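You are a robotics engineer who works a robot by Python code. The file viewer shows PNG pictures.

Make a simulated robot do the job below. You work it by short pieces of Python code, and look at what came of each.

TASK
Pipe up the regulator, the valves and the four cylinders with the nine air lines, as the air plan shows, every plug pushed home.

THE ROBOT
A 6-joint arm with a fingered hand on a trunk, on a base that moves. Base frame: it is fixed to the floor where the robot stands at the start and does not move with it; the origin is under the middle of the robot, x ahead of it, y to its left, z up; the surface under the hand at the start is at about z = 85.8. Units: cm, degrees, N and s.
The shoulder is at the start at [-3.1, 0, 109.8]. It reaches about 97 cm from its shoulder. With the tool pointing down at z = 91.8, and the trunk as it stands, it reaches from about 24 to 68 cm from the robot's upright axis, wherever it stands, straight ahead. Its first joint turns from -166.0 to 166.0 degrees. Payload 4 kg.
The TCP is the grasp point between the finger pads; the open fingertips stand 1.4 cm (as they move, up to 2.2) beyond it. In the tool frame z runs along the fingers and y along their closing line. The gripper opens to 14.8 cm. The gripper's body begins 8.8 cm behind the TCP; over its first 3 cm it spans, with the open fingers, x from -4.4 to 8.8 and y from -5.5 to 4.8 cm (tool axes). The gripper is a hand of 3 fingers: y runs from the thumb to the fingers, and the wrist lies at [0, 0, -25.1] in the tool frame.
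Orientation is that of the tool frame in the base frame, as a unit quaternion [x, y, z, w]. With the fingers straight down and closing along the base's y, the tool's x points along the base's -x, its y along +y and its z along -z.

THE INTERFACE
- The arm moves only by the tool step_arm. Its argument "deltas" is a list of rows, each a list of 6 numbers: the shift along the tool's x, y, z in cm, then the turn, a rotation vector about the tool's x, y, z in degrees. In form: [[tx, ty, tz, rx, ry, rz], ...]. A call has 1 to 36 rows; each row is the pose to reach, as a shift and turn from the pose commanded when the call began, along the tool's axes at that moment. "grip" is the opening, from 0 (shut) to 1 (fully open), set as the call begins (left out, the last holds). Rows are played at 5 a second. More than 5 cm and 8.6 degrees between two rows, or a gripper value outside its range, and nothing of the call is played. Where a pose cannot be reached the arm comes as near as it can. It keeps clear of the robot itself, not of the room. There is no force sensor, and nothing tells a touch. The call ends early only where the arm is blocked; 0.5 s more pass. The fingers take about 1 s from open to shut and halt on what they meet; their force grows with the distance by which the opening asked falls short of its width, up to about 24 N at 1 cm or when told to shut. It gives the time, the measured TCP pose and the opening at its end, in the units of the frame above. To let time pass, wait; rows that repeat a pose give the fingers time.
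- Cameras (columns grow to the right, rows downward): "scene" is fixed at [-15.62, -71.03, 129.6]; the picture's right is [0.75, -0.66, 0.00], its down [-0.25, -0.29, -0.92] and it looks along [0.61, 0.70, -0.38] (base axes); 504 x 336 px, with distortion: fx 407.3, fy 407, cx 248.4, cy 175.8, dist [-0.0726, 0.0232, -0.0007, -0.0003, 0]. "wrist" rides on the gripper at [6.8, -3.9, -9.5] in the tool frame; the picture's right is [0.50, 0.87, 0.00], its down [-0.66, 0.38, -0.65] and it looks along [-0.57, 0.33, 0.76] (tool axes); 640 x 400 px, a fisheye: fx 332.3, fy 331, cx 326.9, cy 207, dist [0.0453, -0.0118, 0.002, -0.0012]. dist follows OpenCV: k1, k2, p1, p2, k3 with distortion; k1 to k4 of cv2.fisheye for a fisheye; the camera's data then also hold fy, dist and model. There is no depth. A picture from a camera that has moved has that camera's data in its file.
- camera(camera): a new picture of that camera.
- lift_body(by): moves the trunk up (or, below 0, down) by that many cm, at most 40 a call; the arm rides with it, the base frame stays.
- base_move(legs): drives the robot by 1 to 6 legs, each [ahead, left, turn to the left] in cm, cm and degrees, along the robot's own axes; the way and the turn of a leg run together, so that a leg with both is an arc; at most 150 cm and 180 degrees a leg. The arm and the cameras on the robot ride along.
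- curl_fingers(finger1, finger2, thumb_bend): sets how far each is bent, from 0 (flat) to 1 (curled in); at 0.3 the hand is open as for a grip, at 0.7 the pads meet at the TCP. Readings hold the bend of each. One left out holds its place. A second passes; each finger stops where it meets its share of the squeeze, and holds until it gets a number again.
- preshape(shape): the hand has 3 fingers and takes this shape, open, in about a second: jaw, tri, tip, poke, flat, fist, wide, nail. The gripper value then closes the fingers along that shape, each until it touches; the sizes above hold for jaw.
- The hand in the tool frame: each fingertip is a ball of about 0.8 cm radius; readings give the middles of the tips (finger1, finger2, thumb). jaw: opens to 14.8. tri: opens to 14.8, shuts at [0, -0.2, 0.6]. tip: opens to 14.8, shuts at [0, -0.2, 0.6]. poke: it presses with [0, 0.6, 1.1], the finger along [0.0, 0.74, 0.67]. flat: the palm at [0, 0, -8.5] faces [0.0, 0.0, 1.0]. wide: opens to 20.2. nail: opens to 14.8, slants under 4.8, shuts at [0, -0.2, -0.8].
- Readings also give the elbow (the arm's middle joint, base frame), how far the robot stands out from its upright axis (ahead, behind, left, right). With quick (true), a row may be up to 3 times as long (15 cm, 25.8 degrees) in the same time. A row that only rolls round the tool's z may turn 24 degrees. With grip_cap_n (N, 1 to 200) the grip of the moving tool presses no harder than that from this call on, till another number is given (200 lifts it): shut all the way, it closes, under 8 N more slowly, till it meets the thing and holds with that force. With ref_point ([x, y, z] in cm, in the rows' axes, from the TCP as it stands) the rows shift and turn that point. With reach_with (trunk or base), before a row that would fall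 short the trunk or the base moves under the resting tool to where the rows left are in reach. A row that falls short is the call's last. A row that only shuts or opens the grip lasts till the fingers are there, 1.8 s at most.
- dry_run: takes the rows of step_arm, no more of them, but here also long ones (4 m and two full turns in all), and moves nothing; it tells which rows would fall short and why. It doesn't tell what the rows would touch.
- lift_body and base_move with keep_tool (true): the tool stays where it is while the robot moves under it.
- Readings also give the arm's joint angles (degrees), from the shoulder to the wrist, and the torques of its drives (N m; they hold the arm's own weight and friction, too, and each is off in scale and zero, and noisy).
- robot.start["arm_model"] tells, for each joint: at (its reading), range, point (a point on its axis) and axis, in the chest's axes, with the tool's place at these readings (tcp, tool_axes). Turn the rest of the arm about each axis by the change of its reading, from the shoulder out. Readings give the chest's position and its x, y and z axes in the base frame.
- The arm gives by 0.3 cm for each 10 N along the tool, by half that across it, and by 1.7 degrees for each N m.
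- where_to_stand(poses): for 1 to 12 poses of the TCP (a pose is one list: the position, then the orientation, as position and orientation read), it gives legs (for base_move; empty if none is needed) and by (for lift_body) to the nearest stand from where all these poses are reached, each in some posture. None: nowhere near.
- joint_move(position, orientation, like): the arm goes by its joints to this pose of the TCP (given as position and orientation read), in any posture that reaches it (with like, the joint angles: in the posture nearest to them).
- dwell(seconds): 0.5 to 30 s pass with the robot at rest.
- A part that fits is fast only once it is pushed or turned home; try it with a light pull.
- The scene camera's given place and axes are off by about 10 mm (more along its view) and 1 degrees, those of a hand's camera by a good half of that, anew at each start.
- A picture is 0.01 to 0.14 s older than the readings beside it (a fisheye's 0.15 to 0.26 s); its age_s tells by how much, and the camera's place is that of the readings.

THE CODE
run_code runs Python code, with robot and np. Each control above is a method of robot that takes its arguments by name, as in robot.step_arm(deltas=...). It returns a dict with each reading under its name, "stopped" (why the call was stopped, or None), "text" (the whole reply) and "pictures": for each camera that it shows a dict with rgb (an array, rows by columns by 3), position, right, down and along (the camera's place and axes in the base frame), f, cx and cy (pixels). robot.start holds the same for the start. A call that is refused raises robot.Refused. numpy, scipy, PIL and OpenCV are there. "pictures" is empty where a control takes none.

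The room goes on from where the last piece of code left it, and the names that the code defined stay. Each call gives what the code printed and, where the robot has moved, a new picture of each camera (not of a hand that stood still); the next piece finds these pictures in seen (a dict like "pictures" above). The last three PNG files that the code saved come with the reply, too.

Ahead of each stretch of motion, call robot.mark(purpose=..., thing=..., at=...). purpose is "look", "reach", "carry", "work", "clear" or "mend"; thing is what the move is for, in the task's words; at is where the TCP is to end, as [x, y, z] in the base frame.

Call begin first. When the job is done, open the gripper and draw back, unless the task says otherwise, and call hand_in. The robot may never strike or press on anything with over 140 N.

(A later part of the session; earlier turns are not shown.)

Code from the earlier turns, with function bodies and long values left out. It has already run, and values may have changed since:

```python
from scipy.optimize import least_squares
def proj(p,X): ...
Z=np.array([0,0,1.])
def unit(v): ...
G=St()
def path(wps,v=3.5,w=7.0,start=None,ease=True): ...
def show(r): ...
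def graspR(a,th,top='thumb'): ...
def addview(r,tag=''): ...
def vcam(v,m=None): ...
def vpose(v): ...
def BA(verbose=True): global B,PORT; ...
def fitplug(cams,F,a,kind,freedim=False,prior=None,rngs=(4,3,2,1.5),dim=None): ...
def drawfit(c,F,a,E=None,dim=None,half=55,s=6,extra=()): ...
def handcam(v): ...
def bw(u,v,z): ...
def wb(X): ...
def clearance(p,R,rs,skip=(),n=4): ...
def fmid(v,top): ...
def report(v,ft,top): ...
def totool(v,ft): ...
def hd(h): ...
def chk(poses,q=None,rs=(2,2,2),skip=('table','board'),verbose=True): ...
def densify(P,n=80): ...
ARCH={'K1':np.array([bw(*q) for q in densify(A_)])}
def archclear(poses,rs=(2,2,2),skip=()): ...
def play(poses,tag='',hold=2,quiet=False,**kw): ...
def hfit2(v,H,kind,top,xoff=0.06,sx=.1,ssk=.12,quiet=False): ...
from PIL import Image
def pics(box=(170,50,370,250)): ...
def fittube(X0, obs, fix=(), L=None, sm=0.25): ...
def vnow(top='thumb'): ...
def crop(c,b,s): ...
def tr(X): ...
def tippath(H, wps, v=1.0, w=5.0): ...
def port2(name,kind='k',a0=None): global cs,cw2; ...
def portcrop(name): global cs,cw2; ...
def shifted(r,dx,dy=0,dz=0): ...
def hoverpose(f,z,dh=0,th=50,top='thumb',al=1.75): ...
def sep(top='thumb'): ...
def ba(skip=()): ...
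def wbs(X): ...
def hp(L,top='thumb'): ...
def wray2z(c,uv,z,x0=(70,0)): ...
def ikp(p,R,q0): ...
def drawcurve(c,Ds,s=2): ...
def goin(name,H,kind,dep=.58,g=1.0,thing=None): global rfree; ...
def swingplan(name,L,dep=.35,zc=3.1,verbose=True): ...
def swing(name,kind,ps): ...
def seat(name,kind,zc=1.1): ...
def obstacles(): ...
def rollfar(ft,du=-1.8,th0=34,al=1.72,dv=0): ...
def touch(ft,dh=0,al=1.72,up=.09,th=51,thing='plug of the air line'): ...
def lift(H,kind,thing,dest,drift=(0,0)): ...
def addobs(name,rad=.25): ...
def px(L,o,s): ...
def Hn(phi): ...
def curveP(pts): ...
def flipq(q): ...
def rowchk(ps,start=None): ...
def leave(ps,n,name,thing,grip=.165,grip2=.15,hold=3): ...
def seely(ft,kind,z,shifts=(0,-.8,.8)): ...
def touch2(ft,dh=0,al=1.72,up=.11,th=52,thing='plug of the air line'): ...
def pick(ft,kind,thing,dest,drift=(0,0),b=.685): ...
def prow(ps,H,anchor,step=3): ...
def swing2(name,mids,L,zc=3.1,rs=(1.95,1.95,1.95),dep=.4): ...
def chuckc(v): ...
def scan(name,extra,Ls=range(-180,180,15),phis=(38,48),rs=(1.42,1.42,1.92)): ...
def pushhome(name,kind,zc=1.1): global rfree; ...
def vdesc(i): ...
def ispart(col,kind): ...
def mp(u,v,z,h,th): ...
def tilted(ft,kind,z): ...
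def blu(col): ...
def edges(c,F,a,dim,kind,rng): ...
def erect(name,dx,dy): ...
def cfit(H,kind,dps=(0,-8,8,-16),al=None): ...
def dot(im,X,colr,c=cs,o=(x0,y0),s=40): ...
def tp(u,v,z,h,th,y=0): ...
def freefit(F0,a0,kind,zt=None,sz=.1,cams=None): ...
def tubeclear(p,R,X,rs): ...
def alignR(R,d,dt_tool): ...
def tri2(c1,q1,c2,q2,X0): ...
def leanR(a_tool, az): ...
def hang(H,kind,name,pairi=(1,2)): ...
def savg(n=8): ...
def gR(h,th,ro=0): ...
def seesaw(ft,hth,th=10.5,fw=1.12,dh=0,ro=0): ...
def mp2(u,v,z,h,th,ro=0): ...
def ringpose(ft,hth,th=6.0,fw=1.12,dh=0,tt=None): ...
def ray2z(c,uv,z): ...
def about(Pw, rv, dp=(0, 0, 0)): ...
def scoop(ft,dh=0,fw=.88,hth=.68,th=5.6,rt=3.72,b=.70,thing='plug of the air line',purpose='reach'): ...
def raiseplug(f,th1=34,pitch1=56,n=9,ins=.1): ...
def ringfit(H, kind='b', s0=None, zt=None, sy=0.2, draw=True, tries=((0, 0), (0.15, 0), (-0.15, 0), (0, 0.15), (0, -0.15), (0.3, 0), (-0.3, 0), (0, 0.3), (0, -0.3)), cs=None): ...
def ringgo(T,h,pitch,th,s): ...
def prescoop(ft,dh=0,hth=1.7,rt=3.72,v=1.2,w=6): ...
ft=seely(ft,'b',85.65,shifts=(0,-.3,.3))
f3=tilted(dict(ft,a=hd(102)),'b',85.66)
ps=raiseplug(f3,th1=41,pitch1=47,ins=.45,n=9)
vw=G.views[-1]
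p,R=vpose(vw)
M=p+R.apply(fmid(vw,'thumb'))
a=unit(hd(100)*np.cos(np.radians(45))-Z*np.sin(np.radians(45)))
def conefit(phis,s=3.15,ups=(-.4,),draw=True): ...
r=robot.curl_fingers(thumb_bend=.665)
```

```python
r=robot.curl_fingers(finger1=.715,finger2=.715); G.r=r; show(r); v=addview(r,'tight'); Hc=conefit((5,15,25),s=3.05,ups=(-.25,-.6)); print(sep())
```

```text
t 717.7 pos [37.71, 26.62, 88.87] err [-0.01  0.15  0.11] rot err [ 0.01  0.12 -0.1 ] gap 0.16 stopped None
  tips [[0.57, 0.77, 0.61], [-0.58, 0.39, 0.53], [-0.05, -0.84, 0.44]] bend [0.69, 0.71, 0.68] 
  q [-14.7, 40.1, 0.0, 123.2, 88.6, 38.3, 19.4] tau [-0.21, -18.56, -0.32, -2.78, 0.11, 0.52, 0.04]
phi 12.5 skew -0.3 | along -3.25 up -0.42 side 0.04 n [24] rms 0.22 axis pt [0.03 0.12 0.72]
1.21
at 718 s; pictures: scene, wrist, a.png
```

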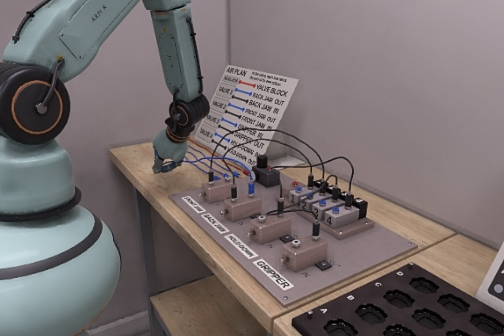

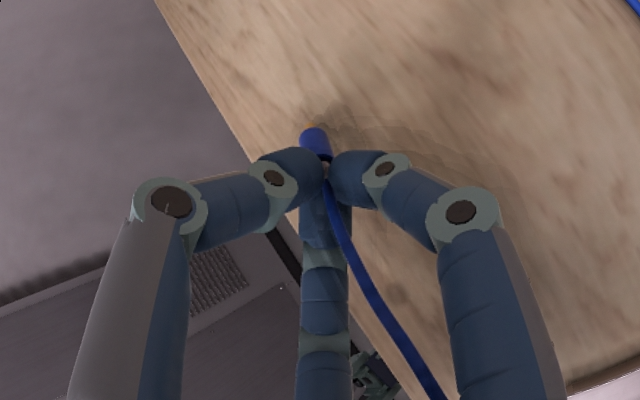

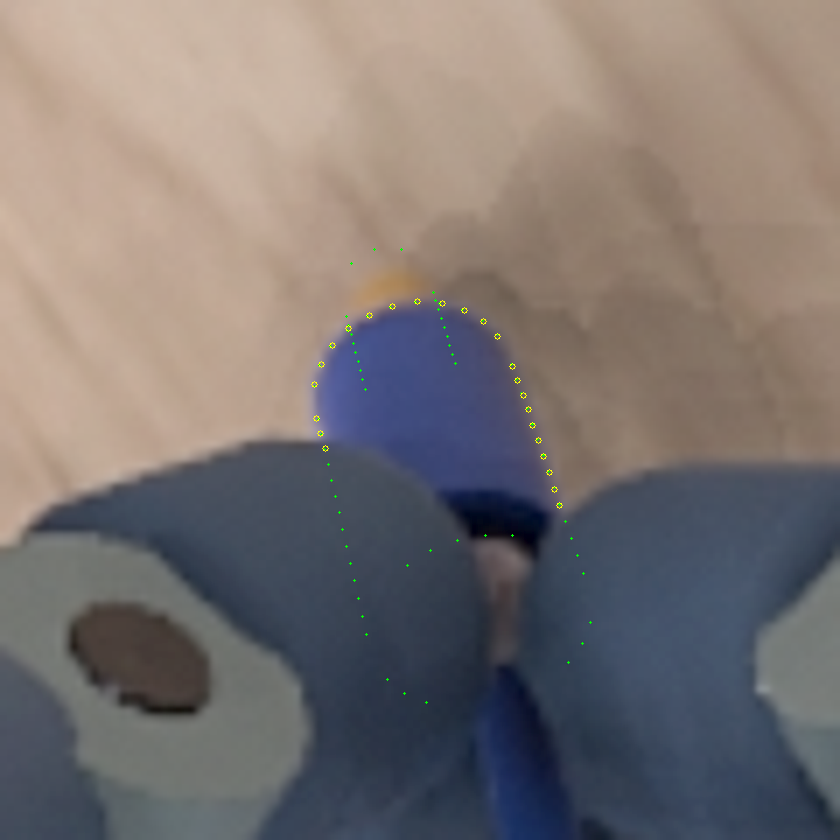

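```python
for k,X in ARCH.items():
    print(k,[tuple(np.round(wb(x),0).astype(int).tolist()) for x in X[np.linspace(0,len(X)-1,13).astype(int)]])
cs=savg(16); im=drawcurve(cs,list(ARCH.values()),6)[100*6:260*6,150*6:380*6]; Image.fromarray(im).save('a.png')
Image.fromarray(crop(cs,(190,110,370,240),8)).save('b.png')
```

```text
K1 [(38, 0, 94), (38, 0, 97), (39, 2, 100), (40, 4, 102), (42, 4, 105), (45, 4, 106), (48, 4, 107), (51, 2, 106), (54, 1, 105), (56, -1, 103), (56, -3, 101), (57, -4, 97), (57, -4, 94)]
K3 [(43, -23, 94), (41, -21, 96), (39, -18, 96), (38, -15, 96), (38, -12, 97), (39, -9, 97), (42, -7, 98), (45, -7, 99), (48, -8, 99), (51, -9, 99), (53, -10, 99), (56, -12, 97), (57, -13, 94)]
K4 [(57, -17, 94), (58, -17, 97), (58, -15, 100), (58, -13, 101), (57, -10, 100), (56, -7, 98), (54, -5, 98), (51, -3, 98), (48, -3, 98), (46, -4, 99), (44, -7, 98), (44, -10, 96), (43, -12, 94)]
K2 [(38, 11, 94), (38, 10, 97), (40, 10, 100), (43, 10, 102), (45, 9, 103), (48, 7, 104), (50, 5, 104), (53, 2, 103), (54, 0, 103), (56, -3, 102), (56, -6, 100), (57, -8, 97), (57, -8, 94)]
at 718 s; pictures: a.png, b.png
```

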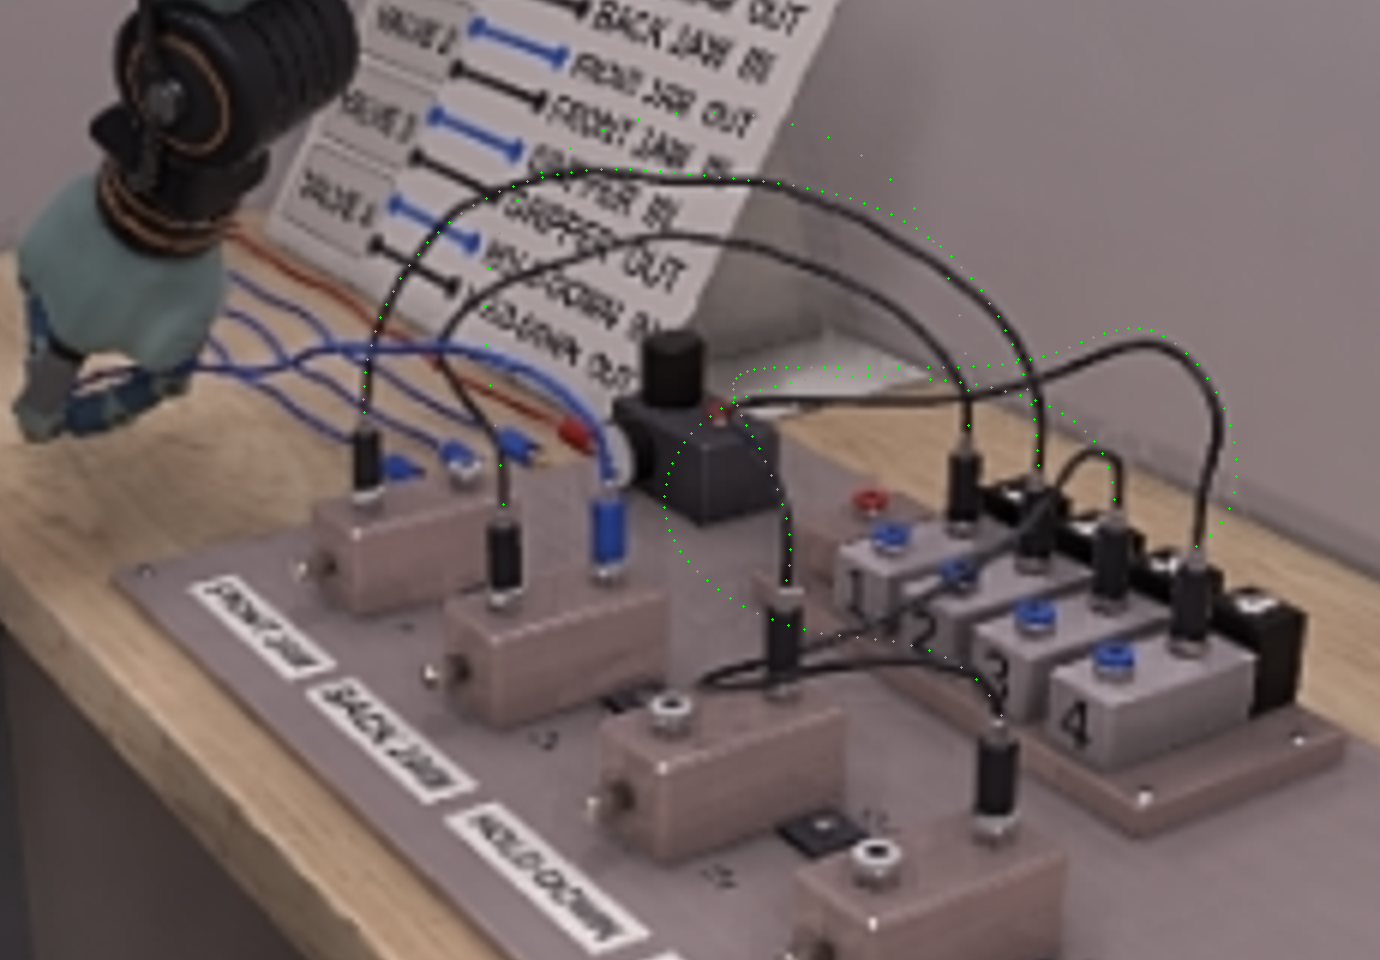

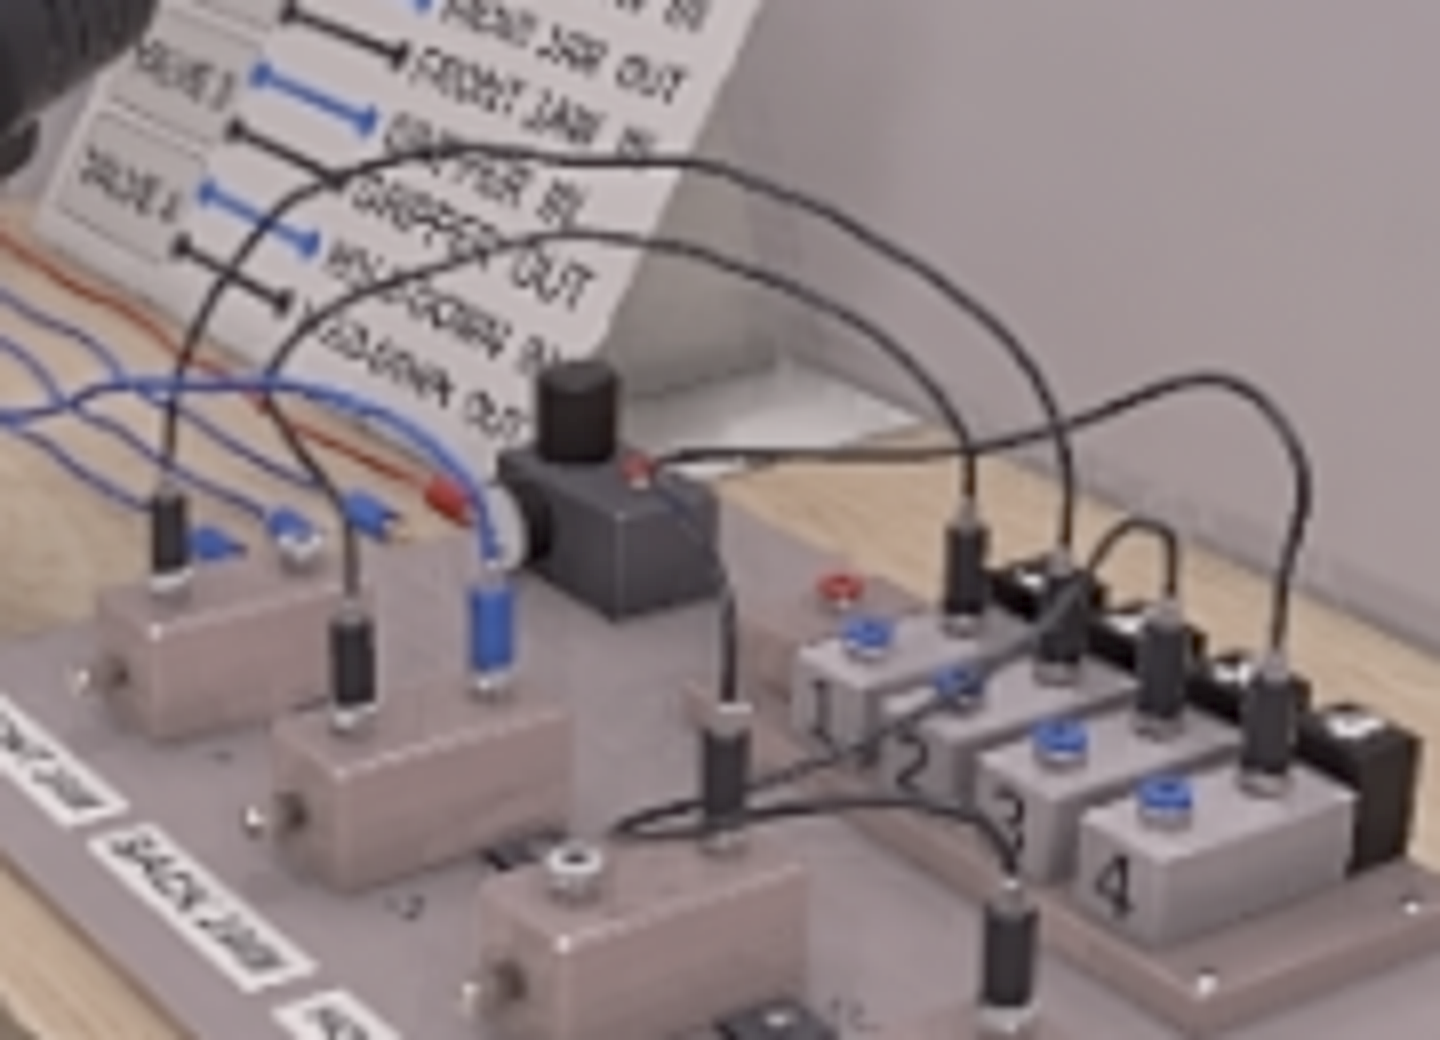

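```python
RC=np.array([0,.1,.6])
def rp(u,v,z,h,th):
    R=graspR(hd(h),th); return bw(u,v,z)-R.apply(RC),R
def hr(L): return [rp(*x) for x in L]
W=[(32.8,32.3,91,100,41),(33.5,28,98,95,38),(36.5,17,108,80,26),(43,4,113,60,14),(49.5,-5,111,45,2),(51.8,-7.5,104,42,-8)]
ps=path(hr(W),v=2.2,w=5.5); rowchk(ps); Q=chk(ps,rs=(1,1,1)); print(archclear(ps,rs=(1,1,1))[:3])
Hc['al']=3.25; prow(ps,Hc,'BJout',4); print(np.round(Q[::4,:7]))
for h in (15,25,35,45,60,75):
    p,R=rp(53.3,-4.2,PORT['v1b'][2]+2.9,h,0); p2,R2=rp(53.3,-4.2,PORT['v1b'][2]+4.2,h,-12)
    print(h,np.round(ikp(p,R,Q[-1,:7])[4:7]),np.round(ikp(p2,R2,Q[-1,:7])[4:7]),clearance(p,R,(1,1,1),('c_v1b',),2))
```

```text
max row 2.2 cm 4.5 deg
rows 29 end q [ 15.  30.   0.  89.  -5.  62. 135.] min margin [148.  80.  99.  17.  77.  53.  37.] min q6 37 max step 7 err 0.01 clear ((9.74, 'th.2', 'P_v2k'), 28)
[(2.6, 'th.1', 'K2', 28), (3.2, 'th.1', 'K1', 28), (4.1, 'f1.2', 'K3', 28)]
0 tip [32.2 35.9 86.8] head 101 pitch -37 | anchor dist 34.6 az 107 plug (23.5, 'K2') (5.4, 'wrist', 'K2')
4 tip [33.  32.  94.3] head 96 pitch -39 | anchor dist 30.6 az 108 plug (19.2, 'K2') (9.3, 'palm', 'K2')
8 tip [ 34.8  26.  100.4] head 89 pitch -45 | anchor dist 26.3 az 109 plug (14.4, 'K2') (8.7, 'f1.0', 'K2')
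12 tip [ 37.3  18.6 105.1] head 79 pitch -52 | anchor dist 22.6 az 109 plug (9.8, 'K2') (7.6, 'f1.1', 'K2')
16 tip [ 41.   10.9 108.3] head 69 pitch -59 | anchor dist 20.4 az 105 plug (6.5, 'K2') (6.5, 'f1.1', 'K1')
20 tip [ 45.6   2.8 108.9] head 58 pitch -67 | anchor dist 19.1 az 39 plug (3.0, 'K1') (6.0, 'th.2', 'K1')
24 tip [ 50.4  -4.6 106.5] head 46 pitch -76 | anchor dist 18.9 az -35 plug (6.2, 'K1') (6.5, 'th.1', 'K1')
28 tip [52.  -7.3 99.7] head 46 pitch -86 | anchor dist 15.4 az -38 plug (2.1, 'K3') (2.6, 'th.1', 'K2')
[[-14.  38.   0. 124.  87.  38.  21.]
 [-11.  24.   0. 129.  75.  38.  37.]
 [ -6.  11.   0. 130.  55.  38.  62.]
 [  1.   3.   0. 127.  36.  43.  84.]
 [  8.   2.   0. 119.  23.  50. 100.]
 [ 13.   7.   0. 109.  13.  55. 113.]
 [ 16.  19.   0.  95.   2.  61. 127.]
 [ 15.  30.   0.  89.  -5.  62. 135.]]
15 [  2.  43. 160.] [ -3.  62. 164.] [(0.09, 'th.2', 'P_v1k'), (2.64, 'th.2', 'c_v1k')]
25 [  2.  43. 150.] [ -5.  61. 156.] [(0.36, 'th.2', 'P_v1k'), (2.65, 'f1.1', 'P_v2k')]
35 [  1.  43. 140.] [ -7.  60. 148.] [(0.73, 'th.2', 'P_v1k'), (2.18, 'f1.1', 'P_v2k')]
45 [  1.  43. 130.] [ -9.  58. 140.] [(1.15, 'th.2', 'P_v1k'), (1.78, 'f1.1', 'P_v2k')]
60 [  1.  43. 115.] [-12.  54. 128.] [(1.36, 'f1.1', 'P_v2k'), (1.64, 'f1.2', 'P_v1k')]
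75 [  1.  43. 100.] [-14.  50. 116.] [(1.14, 'f1.2', 'P_v1k'), (1.32, 'f1.1', 'P_v2k')]
at 718 s; pictures: none, as the robot has not moved
```

```python
robot.mark(purpose='carry',thing='tail plug of the first blue line',at=(PORT['v1b']+Z*5).tolist())
play(ps,tag='carry',hold=3); t=ba(); pics(); H=ringfit(Hc,s0=(3.25,.4))
```

```text
t 724.3 pos [50.07, -15.87, 104.56] err [ 0.08  0.03 -0.02] rot err [-0.11 -0.    0.17] gap 0.54 stopped None
  tips [[0.68, 0.41, 0.43], [-0.72, 0.44, 0.48], [-0.02, -1.47, 0.64]] bend [0.7, 0.7, 0.68] 
  q [14.7, 30.7, 0.0, 88.4, -5.4, 62.3, 135.5] tau [0.53, -20.53, -0.03, -6.48, -0.11, -0.05, 0.01]
s 3.28 tool a [ 0.19 -0.64  0.75] tilt 41.8 | tip [ 54.59  -6.13 100.27] axis [ 0.52  0.21 -0.83] [5] rms 0.38 ring [-0.04 -0.39  0.52]
at 724 s; pictures: scene, wrist, w.png, s.png, a.png
```

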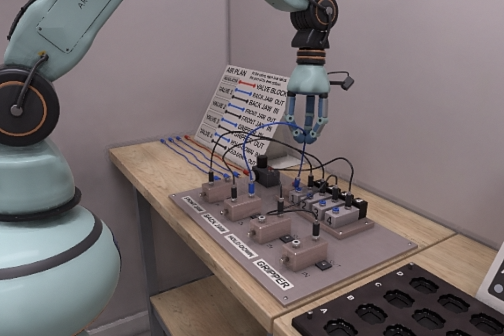

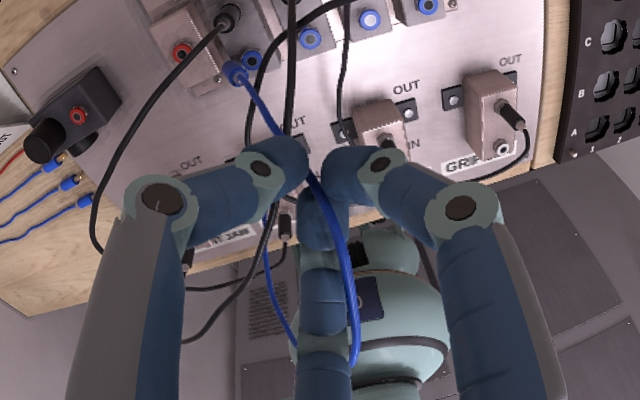

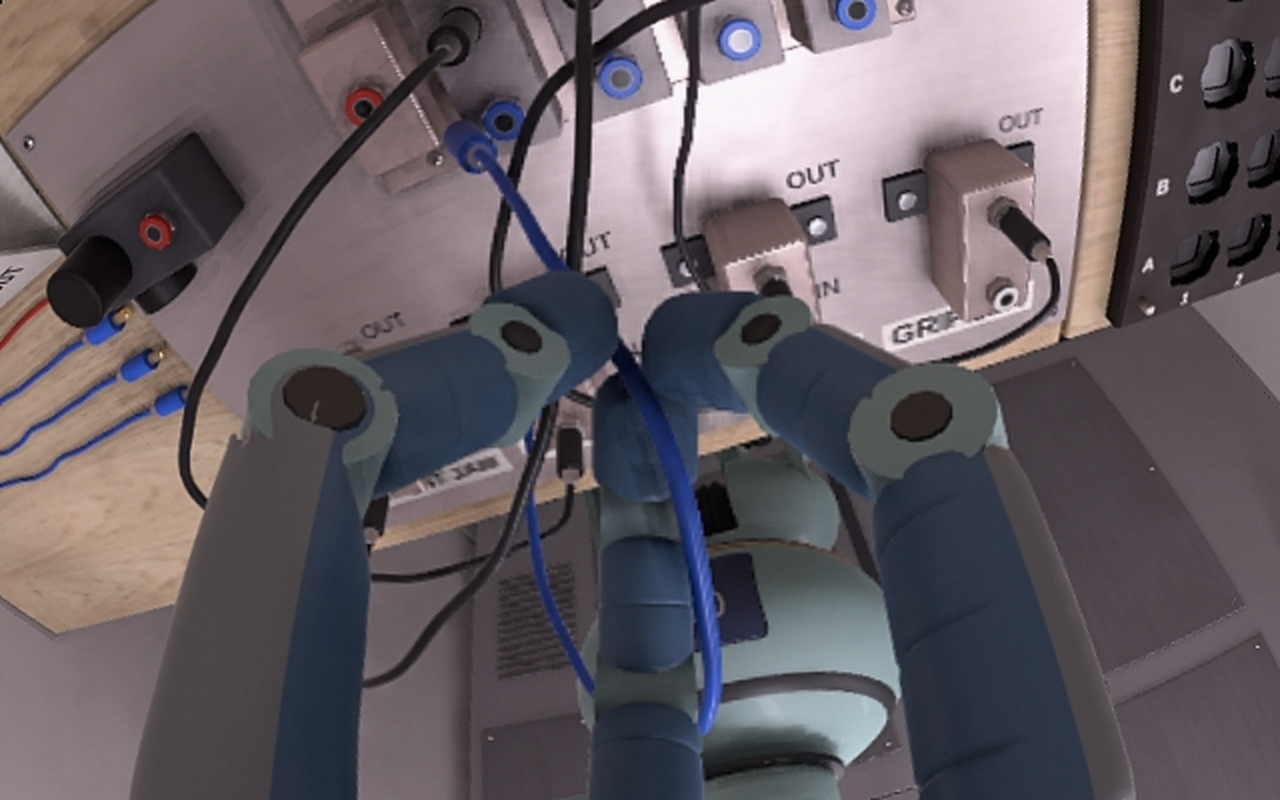

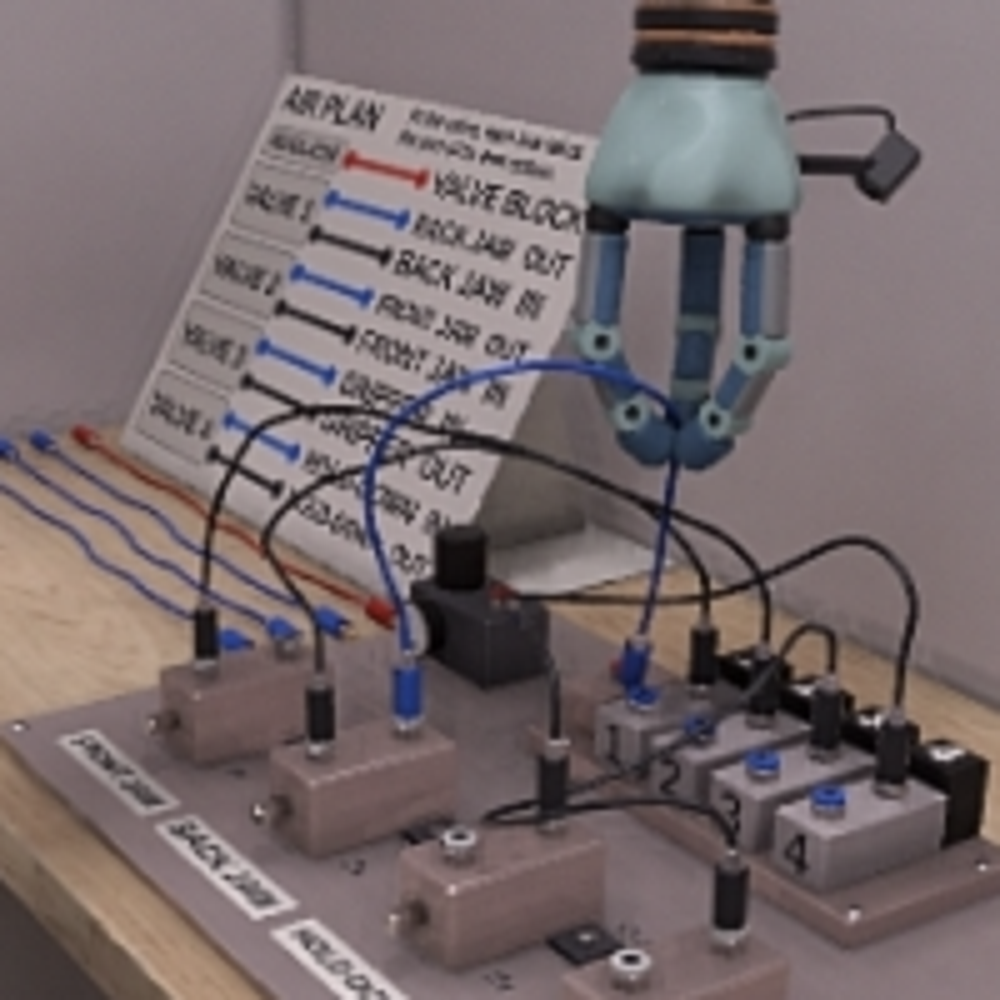

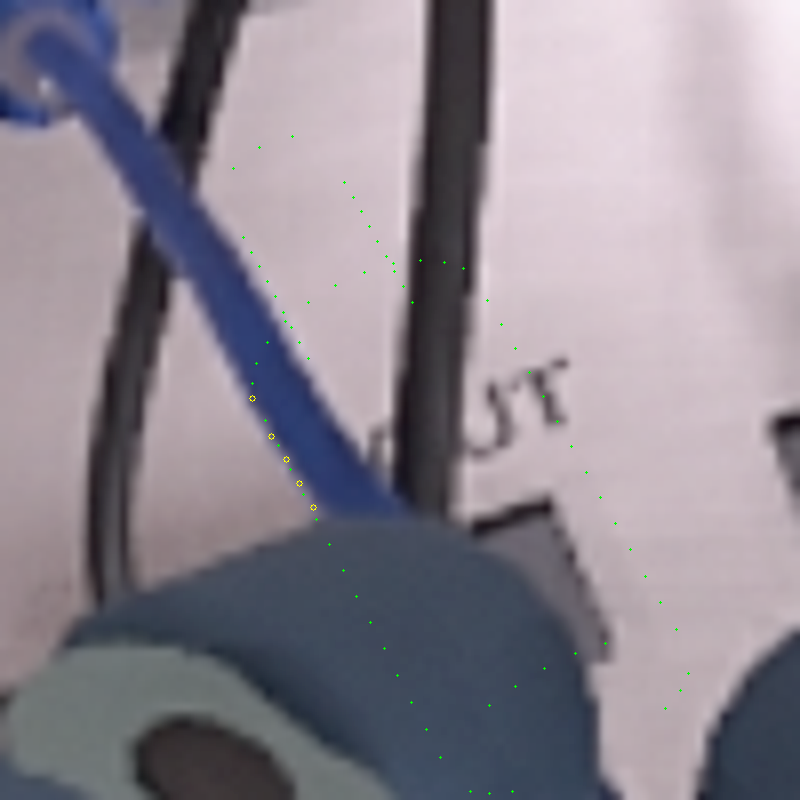

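```python
print({k:round(float(np.linalg.norm(np.diff(X,axis=0),axis=1).sum()),1) for k,X in ARCH.items()})
vw=G.views[-1]; c=vcam(vw); cs=savg(12); p,R=vpose(vw)
def tri(obs):
    so=least_squares(lambda X:np.concatenate([proj(cc,X)-np.array(uv) for cc,uv in obs]),PORT['v1b']+Z*4); return so.x,so.fun
S=lambda L:px(L,(170,50),5); Wp=lambda L:px(L,(0,0),2)
X,e=tri([(c,Wp([(482,158)])[0]),(cs,S([(641,632)])[0])]); print('cone end',wb(X),e,'ring',wb(p+R.apply([0,-.2,.6])))
X0=[PORT['BJout']+Z*3.2,bw(42,0,98),bw(41,-1,102),bw(43,-4,106),bw(46,-6,107.5),bw(50,-7.5,106.5),p+R.apply([0,-.2,.6]),(p+X)/2-Z*.3,X]
D=fittube(X0,[(cs,S([(400,620),(378,560),(369,500),(380,450),(420,398),(480,372),(540,363),(600,368),(650,388),(676,420),(672,480),(660,550),(648,600)])),(c,Wp([(530,440),(535,520),(555,620),(590,690),(712,700),(712,620),(695,520),(665,430),(625,355),(545,250),(510,195)]))],fix=[(0,X0[0]),(8,X)])
print([tuple(np.round(wb(x),0).astype(int).tolist()) for x in D[::14]])
def refit(k,sp,wp,X0=None,n=9,L=None,cw=None):
    X=ARCH[k] if X0 is None else densify(np.array(X0),100); X0=X[np.linspace(0,len(X)-1,n).astype(int)]
    D=fittube(X0,[(cs,sp),(cw or vcam(G.views[-1]),wp)],fix=[(0,X0[0]),(n-1,X0[-1])],L=L); ARCH[k]=D; print(k,[tuple(np.round(wb(x),0).astype(int).tolist()) for x in D[np.linspace(0,len(D)-1,13).astype(int)]])
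refit('K1',S([(319,640),(300,600),(268,555),(285,505),(350,468),(420,450),(480,442),(560,455),(640,490),(690,540),(704,590)]),Wp([(430,70),(350,150),(280,235),(220,340),(188,440),(200,495),(400,580),(480,565),(550,530)]),L=38)
refit('K2',S([(205,570),(212,500),(240,440),(300,411),(380,411),(450,432),(540,452),(640,488),(720,525),(760,575),(768,620)]),Wp([(583,40),(582,150),(577,250),(545,430),(515,520),(470,600),(400,670)]),L=38)
refit('K4',S([(900,680),(913,610),(895,560),(860,540),(820,548),(770,578),(700,598),(620,601),(550,597),(510,597),(548,650),(555,700)]),Wp([(680,5),(620,35),(560,80),(525,130),(502,220),(497,280)]),L=38)
Image.fromarray(drawcurve(cs,[D]+list(ARCH.values()),6)[100*6:260*6,150*6:380*6]).save('a.png'); Image.fromarray(drawcurve(c,[D]+list(ARCH.values()),2)).save('b.png')
```

```text
{'K1': 39.2, 'K3': 38.7, 'K4': 38.6, 'K2': 39.9}
cone end [53.4  -3.63 93.73] [ 0.02 -0.05 -0.17 -0.09] ring [ 52.12  -7.1  103.95]
rms 0.67 length 38.9
[(43, 0, 94), (42, 0, 96), (41, 0, 99), (41, 0, 102), (41, -1, 104), (41, -3, 106), (43, -5, 108), (45, -6, 108), (48, -7, 108), (50, -7, 107), (52, -7, 105), (53, -6, 102), (53, -5, 99), (53, -5, 97), (53, -4, 94)]
rms 0.88 length 41.4
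K1 [(38, 0, 94), (38, 2, 97), (39, 5, 97), (40, 8, 98), (43, 7, 100), (45, 4, 102), (48, 2, 102), (50, 5, 102), (52, 6, 102), (55, 3, 100), (56, 0, 99), (57, -3, 98), (57, -4, 94)]
rms 10.44 length 71.6
K2 [(38, 11, 94), (40, 2, 91), (38, 1, 92), (36, 5, 96), (38, 8, 101), (42, 8, 103), (47, 6, 102), (53, 4, 100), (56, 0, 100), (55, -6, 100), (53, -12, 100), (52, -14, 98), (56, -8, 94)]
rms 0.74 length 39.7
K4 [(57, -17, 94), (56, -18, 97), (57, -16, 100), (58, -14, 100), (57, -11, 99), (56, -8, 97), (55, -6, 96), (52, -4, 96), (49, -2, 96), (46, -3, 97), (45, -6, 97), (44, -10, 96), (43, -12, 94)]
at 724 s; pictures: a.png, b.png
```

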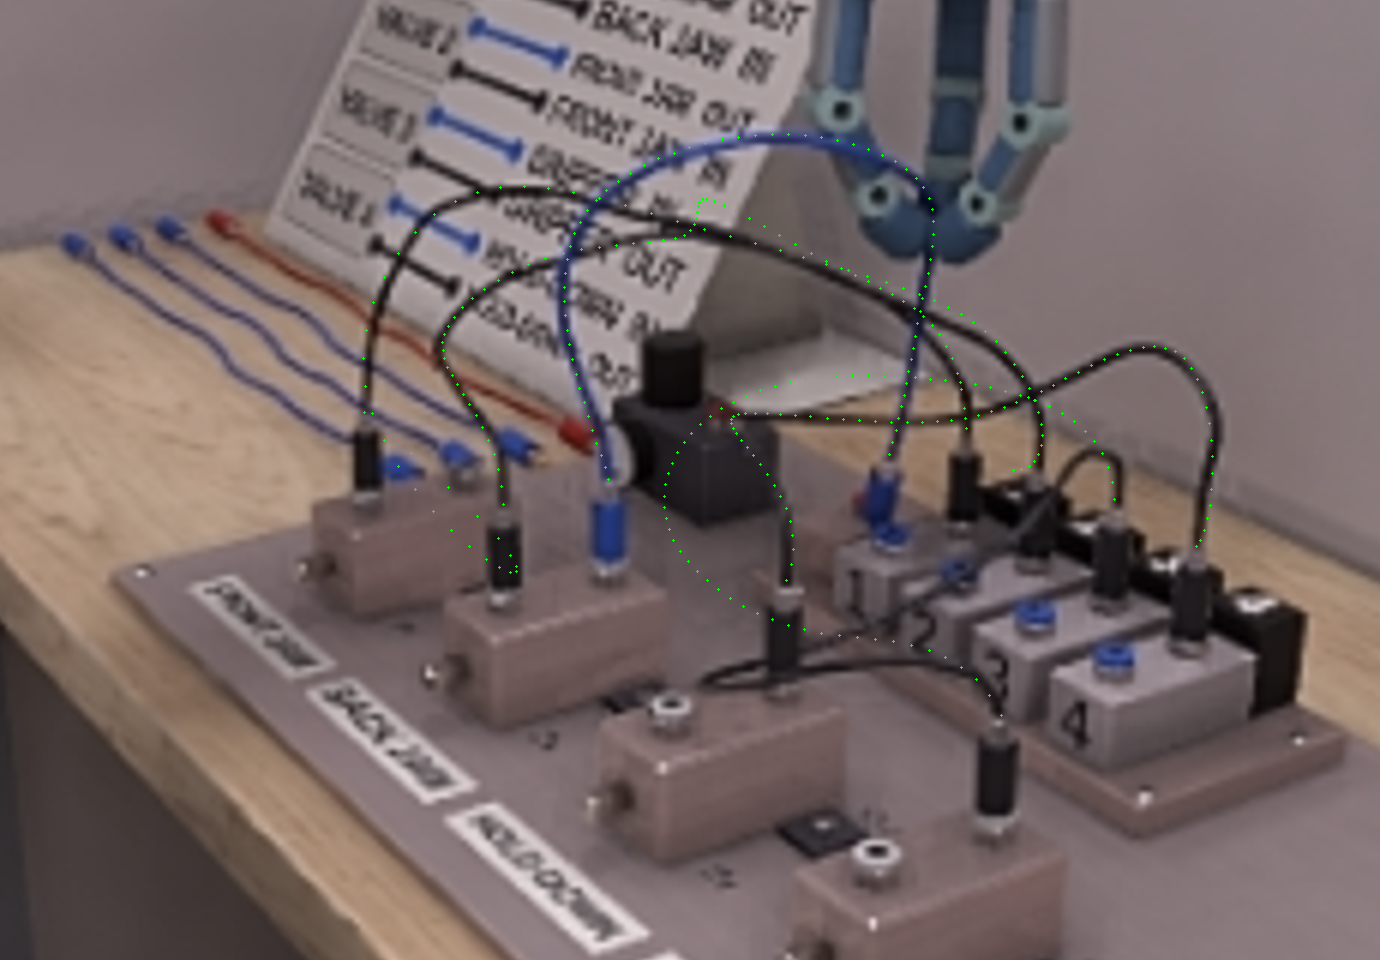

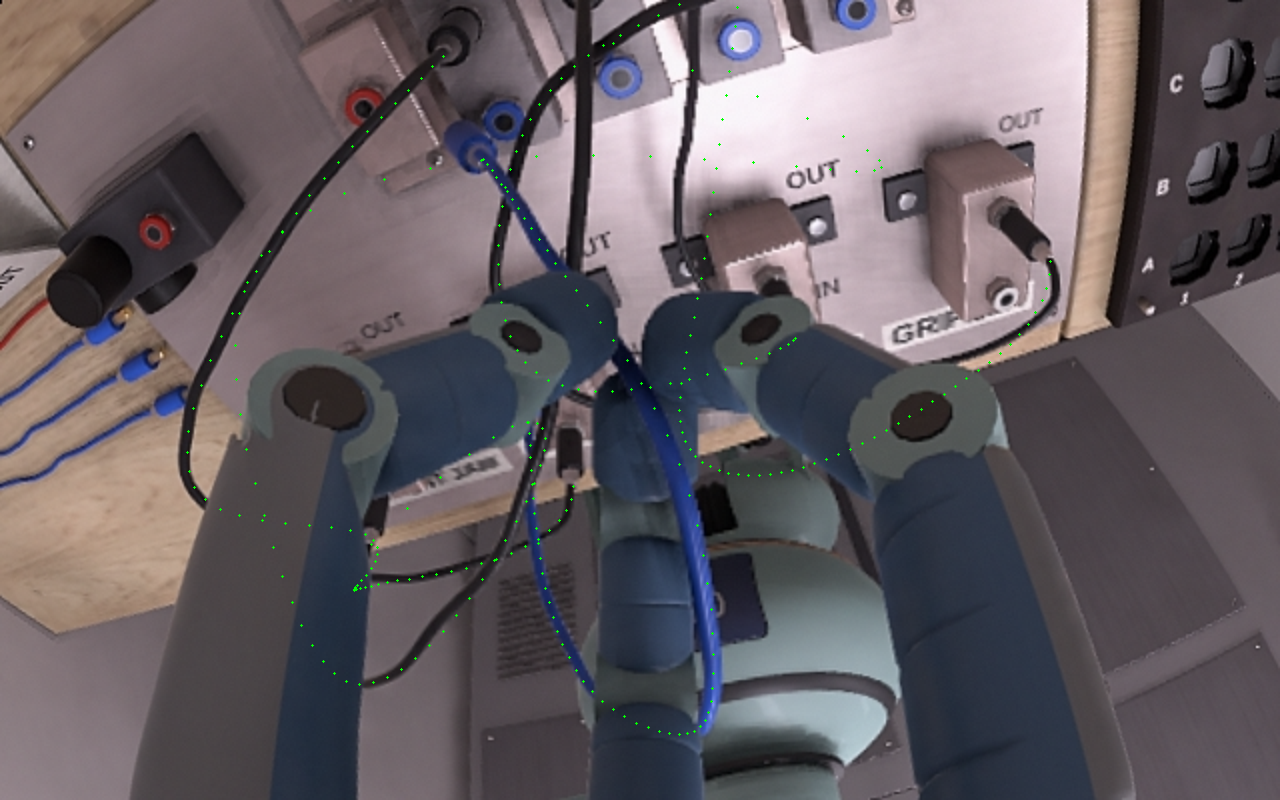

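```python
ARCH['K2']=densify(np.array([bw(*x) for x in [(38,10.8,94),(38,10,98),(41,8,102),(45,3,103),(50,-3,102),(54,-6.5,100.5),(56.3,-8,97.5),(56.9,-8.4,94)]]),200)
W=[(52.2,-6.3,108,42,-6),(52.6,-4,116,42,8),(54,2,121,40,28),(55,6,123.5,38,42)]
ps=path(hr(W),v=2.0,w=5.5); rowchk(ps); Q=chk(ps,rs=(1,1,1)); print(np.linalg.norm(bw(55,6,123.5)-PORT['BJout']-Z*3.2))
robot.mark(purpose='mend',thing='tail plug of the first blue line',at=ps[-1][0].tolist()); r0=G.r
play(ps,tag='drawup',hold=3); pics((170,0,370,200))
```

```text
max row 2.0 cm 5.4 deg
rows 14 end q [ 16.   4.   0. 105.  45.  43. 108.] min margin [146.  88.  99.  42. 119.  49.  37.] min q6 43 max step 7 err 0.01 clear ((10.7, 'th.2', 'P_v2k'), 0)
32.62459053665098
t 727.9 pos [54.92, -3.21, 124.12] err [-0.03  0.16  0.11] rot err [ 0.13 -0.1  -0.18] gap 0.43 stopped None
  tips [[0.63, 0.33, 0.49], [-0.85, 0.4, 0.56], [-0.02, -1.47, 0.64]] bend [0.71, 0.7, 0.68] 
  q [16.0, 4.4, 0.0, 105.1, 45.3, 42.8, 108.5] tau [0.74, -12.21, -0.09, -7.85, 0.49, -0.29, 0.01]
at 728 s; pictures: scene, wrist, w.png, s.png
```

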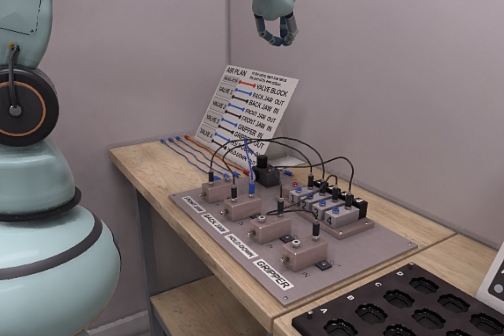

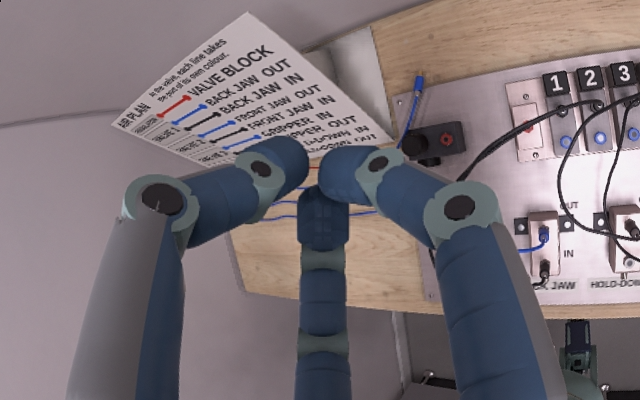

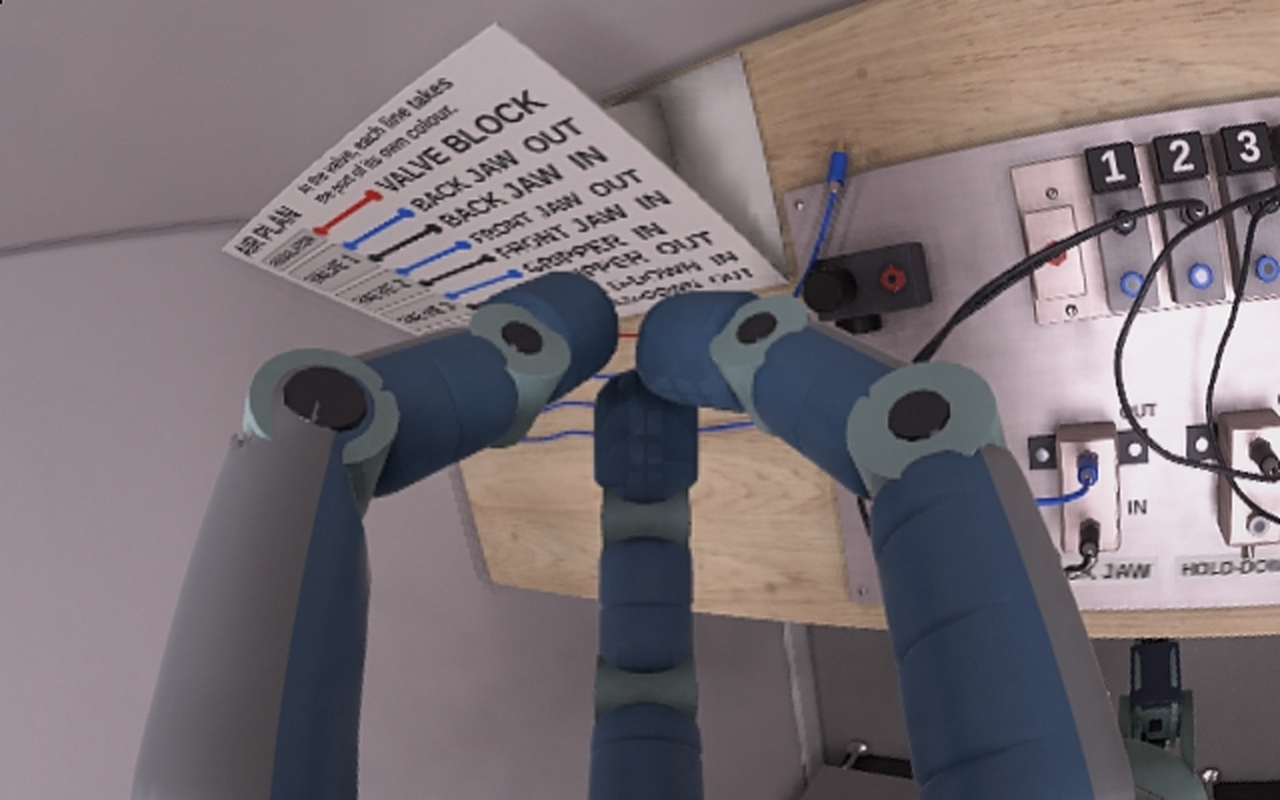

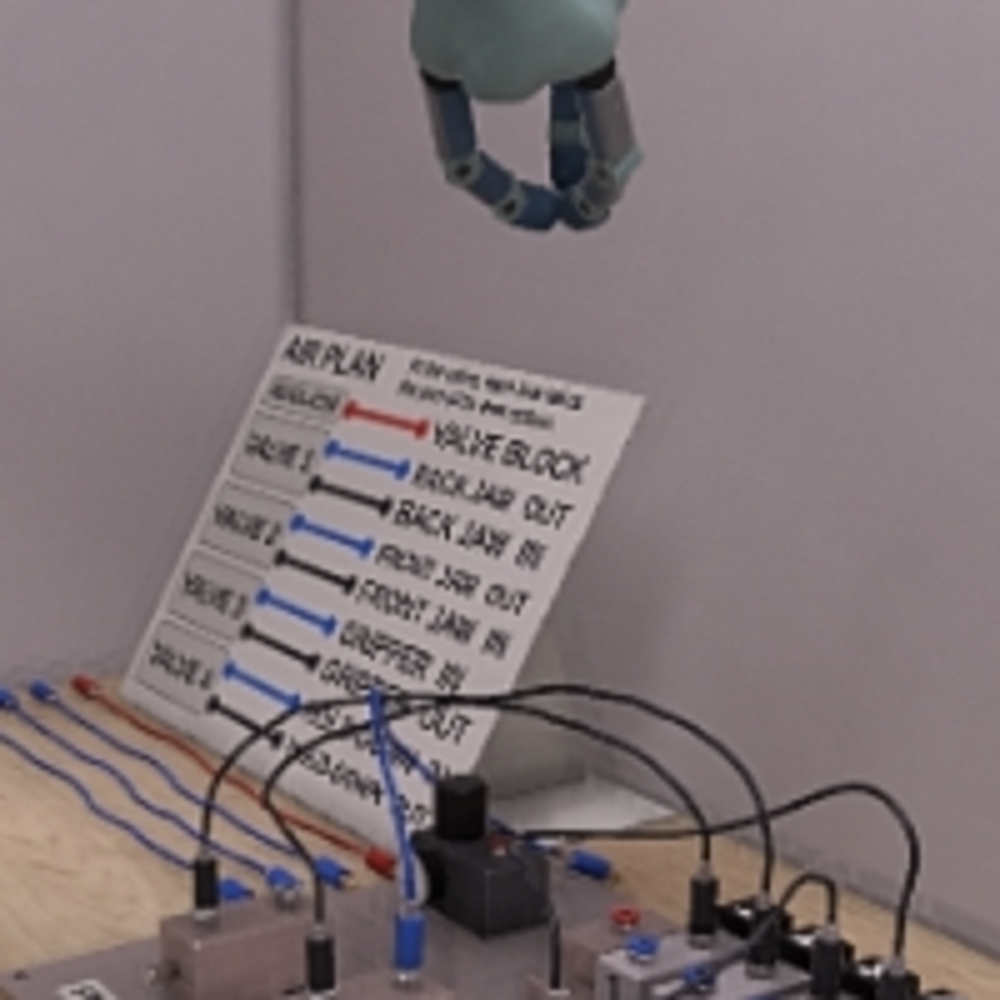

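```python
vw=G.views[-1]; c=vcam(vw); cs=savg(12)
Image.fromarray(np.hstack([crop(c,(385,55,455,165),8),crop(cs,(265,150,309,205),16)])).save('a.png')
A_=ray2z(c,[419.5,76.],85.7); B_=ray2z(c,[418,91.],85.9); print(wb(A_),wb(B_))
for uv in [(416,100),(412,115),(407,130),(400,146)]: print(wb(ray2z(c,uv,86.2)),wb(ray2z(c,uv,88)))
for nm,lo,hi in obstacles():
    if hi[0]>50 and hi[1]>3: print(nm,np.round(lo,1),np.round(hi,1))
```

```text
[65.46 14.11 85.7 ] [63.3  14.77 85.9 ]
[62.03 15.26 86.2 ] [61.8  14.63 88.  ]
[59.99 16.36 86.2 ] [59.84 15.68 88.  ]
[57.95 17.61 86.2 ] [57.88 16.89 88.  ]
[55.77 19.23 86.2 ] [55.78 18.45 88.  ]
REG [53.3  8.9 85. ] [57.6 16.5 89.7]
knob [54 13 89] [57 16 94]
gauge [51.8 12.  86.3] [53.4 15.6 89.7]
wall [  76.4 -200.     0. ] [200 200 300]
c_reg [55.1 10.2 89.7] [56.3 11.4 90.7]
table [ 26.6 -32.   80. ] [76.3 66.  85. ]
board [ 29.7 -30.3  84. ] [63.3 19.2 85.8]
sign [57. 20. 85.] [69.  63.  88.1]
sign [58.2 20.  85. ] [69.  63.  91.2]
sign [59.4 20.  85. ] [69.  63.  94.3]
sign [60.6 20.  85. ] [69.  63.  97.4]
sign [61.8 20.  85. ] [ 69.   63.  100.5]
sign [63. 20. 85.] [ 69.   63.  103.6]
sign [64.2 20.  85. ] [ 69.   63.  106.7]
sign [65.4 20.  85. ] [ 69.   63.  109.8]
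wall2 [-50.   68.8   0. ] [200 200 300]
at 728 s; pictures: a.png
```

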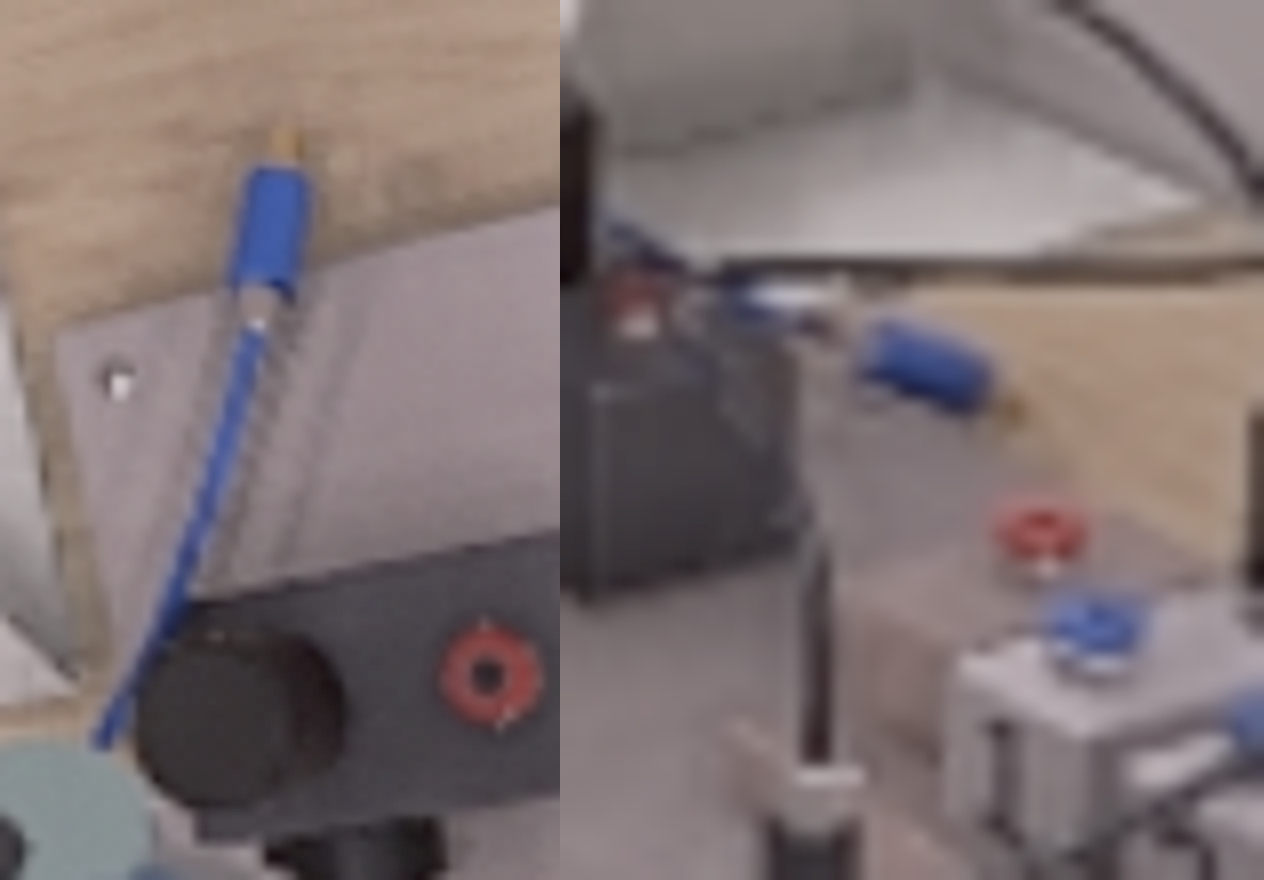

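```python
Sx=lambda L:px(np.array(L)-[560,0],(265,150),16); Wx=lambda L:px(L,(385,55),8)
for w_,s_ in [((287,128),(1022,415)),((278,172),(985,388)),((262,285),(872,348)),((254,325),(825,325))]:
    X,e=tri([(c,Wx([w_])[0]),(cs,Sx([s_])[0])]); print(wb(X),np.round(e,2))
F0,_=tri([(c,Wx([(278,172)])[0]),(cs,Sx([(985,388)])[0])]); R0,_=tri([(c,Wx([(262,285)])[0]),(cs,Sx([(872,348)])[0])])
q=fitplug([c,cs],F0,unit(F0-R0),'b',rngs=(3,2,1.5)); print(wb(q['F']),wb(q['a']),q['n'],q['rms'])
S2=lambda L:px(L,(170,0),5)
X0=[PORT['BJout']+Z*3.2,bw(42.5,1,98),bw(43.5,5,101.5),bw(46,11,101),bw(49.5,15.5,96),bw(54,17.3,91),bw(58.5,16.3,88.5),q['F']-q['a']*3.2]
D=fittube(X0,[(cs,np.r_[S2([(408,880),(397,800),(380,730),(375,692),(395,740),(430,775)]),Sx([(610,225),(680,265),(740,300),(790,315)])]),(c,np.r_[Wx([(240,400),(210,520),(170,620),(110,735)]),Wp([(1085,490),(1065,502),(1040,502)])])],fix=[(0,X0[0]),(7,X0[-1])],L=38.9)
print([tuple(np.round(wb(x),1).tolist()) for x in D[np.linspace(0,len(D)-1,19).astype(int)]]); ARCH['B1']=D
refit('K2',S2([(205,820),(215,765),(250,725),(310,700),(400,695),(500,695),(580,688),(660,705),(730,760),(765,830)]),Wp([(1175,203),(1120,210),(1060,240),(1000,280),(950,322),(925,355)]),X0=[bw(*x) for x in [(38,10.8,94),(38,10,97),(40,10,100),(45,9,103),(50,5,104),(54,0,103),(56,-6,100),(56.9,-8.4,94)]],L=39)
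refit('K1',S2([(319,890),(300,850),(268,800),(285,760),(350,722),(420,705),(500,700),(580,715),(660,755),(700,810)]),Wp([(1100,225),(1060,245),(1000,283),(950,325),(925,358),(1085,560),(1070,570)]),X0=[bw(*x) for x in [(38,-.4,94),(38,2,97),(39,6,98),(43,9,100),(48,7,102),(53,3,102),(56,-2,99),(56.9,-4.2,94)]],L=39)
refit('K4',S2([(900,930),(913,860),(895,810),(860,786),(820,795),(770,818),(700,830),(620,833),(550,835),(548,900),(555,950)]),Wp([(1270,190),(1220,212),(1165,255),(1128,320),(1118,380),(1140,435),(1190,462),(1260,475)]),L=39)
Image.fromarray(drawcurve(cs,list(ARCH.values()),6)[100*6:260*6,150*6:380*6]).save('a.png'); Image.fromarray(drawcurve(c,list(ARCH.values()),3)[150:1000,1000:]).save('b.png')
```

```text
[66.35 13.97 85.1 ] [-0.    0.    0.01  0.  ]
[65.47 14.1  85.78] [ 0.06 -0.13 -0.27 -0.03]
[63.31 14.54 86.84] [-0.01  0.01  0.03  0.  ]
[62.53 14.69 87.37] [-0.12  0.24  0.52  0.08]
[65.47 14.03 85.86] [ 0.87 -0.19 -0.45] [36, 25] 0.44889789399406615
rms 0.27 length 39.1
[(42.6, -0.4, 94.0), (42.6, 0.0, 96.4), (43.0, 1.1, 98.2), (43.6, 2.6, 99.4), (44.4, 4.4, 100.1), (45.4, 6.4, 100.5), (46.4, 8.3, 100.6), (47.3, 10.2, 100.3), (48.2, 12.0, 99.8), (49.1, 13.9, 98.9), (50.0, 15.4, 97.8), (51.2, 16.5, 96.5), (52.7, 17.1, 95.0), (54.3, 17.2, 93.5), (55.8, 16.9, 92.1), (57.3, 16.4, 90.6), (58.9, 15.7, 89.4), (60.6, 15.1, 88.3), (62.7, 14.7, 87.3)]
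rms 0.27 length 39.1
K2 [(38, 11, 94), (39, 12, 97), (41, 12, 99), (44, 11, 100), (47, 10, 100), (50, 8, 100), (53, 6, 100), (54, 4, 101), (56, 1, 101), (57, -2, 101), (57, -5, 99), (57, -7, 97), (57, -8, 94)]
rms 0.24 length 38.9
K1 [(38, 0, 94), (38, 1, 97), (38, 4, 98), (40, 7, 98), (42, 9, 98), (45, 10, 99), (48, 9, 100), (51, 7, 100), (53, 5, 100), (55, 2, 100), (56, 0, 99), (57, -3, 97), (57, -4, 94)]
rms 0.65 length 40.0
K4 [(57, -17, 94), (56, -18, 97), (57, -16, 100), (58, -13, 101), (57, -10, 99), (56, -8, 97), (55, -5, 96), (52, -3, 96), (49, -3, 97), (46, -4, 97), (44, -6, 97), (44, -10, 97), (43, -12, 94)]
at 728 s; pictures: a.png, b.png
```

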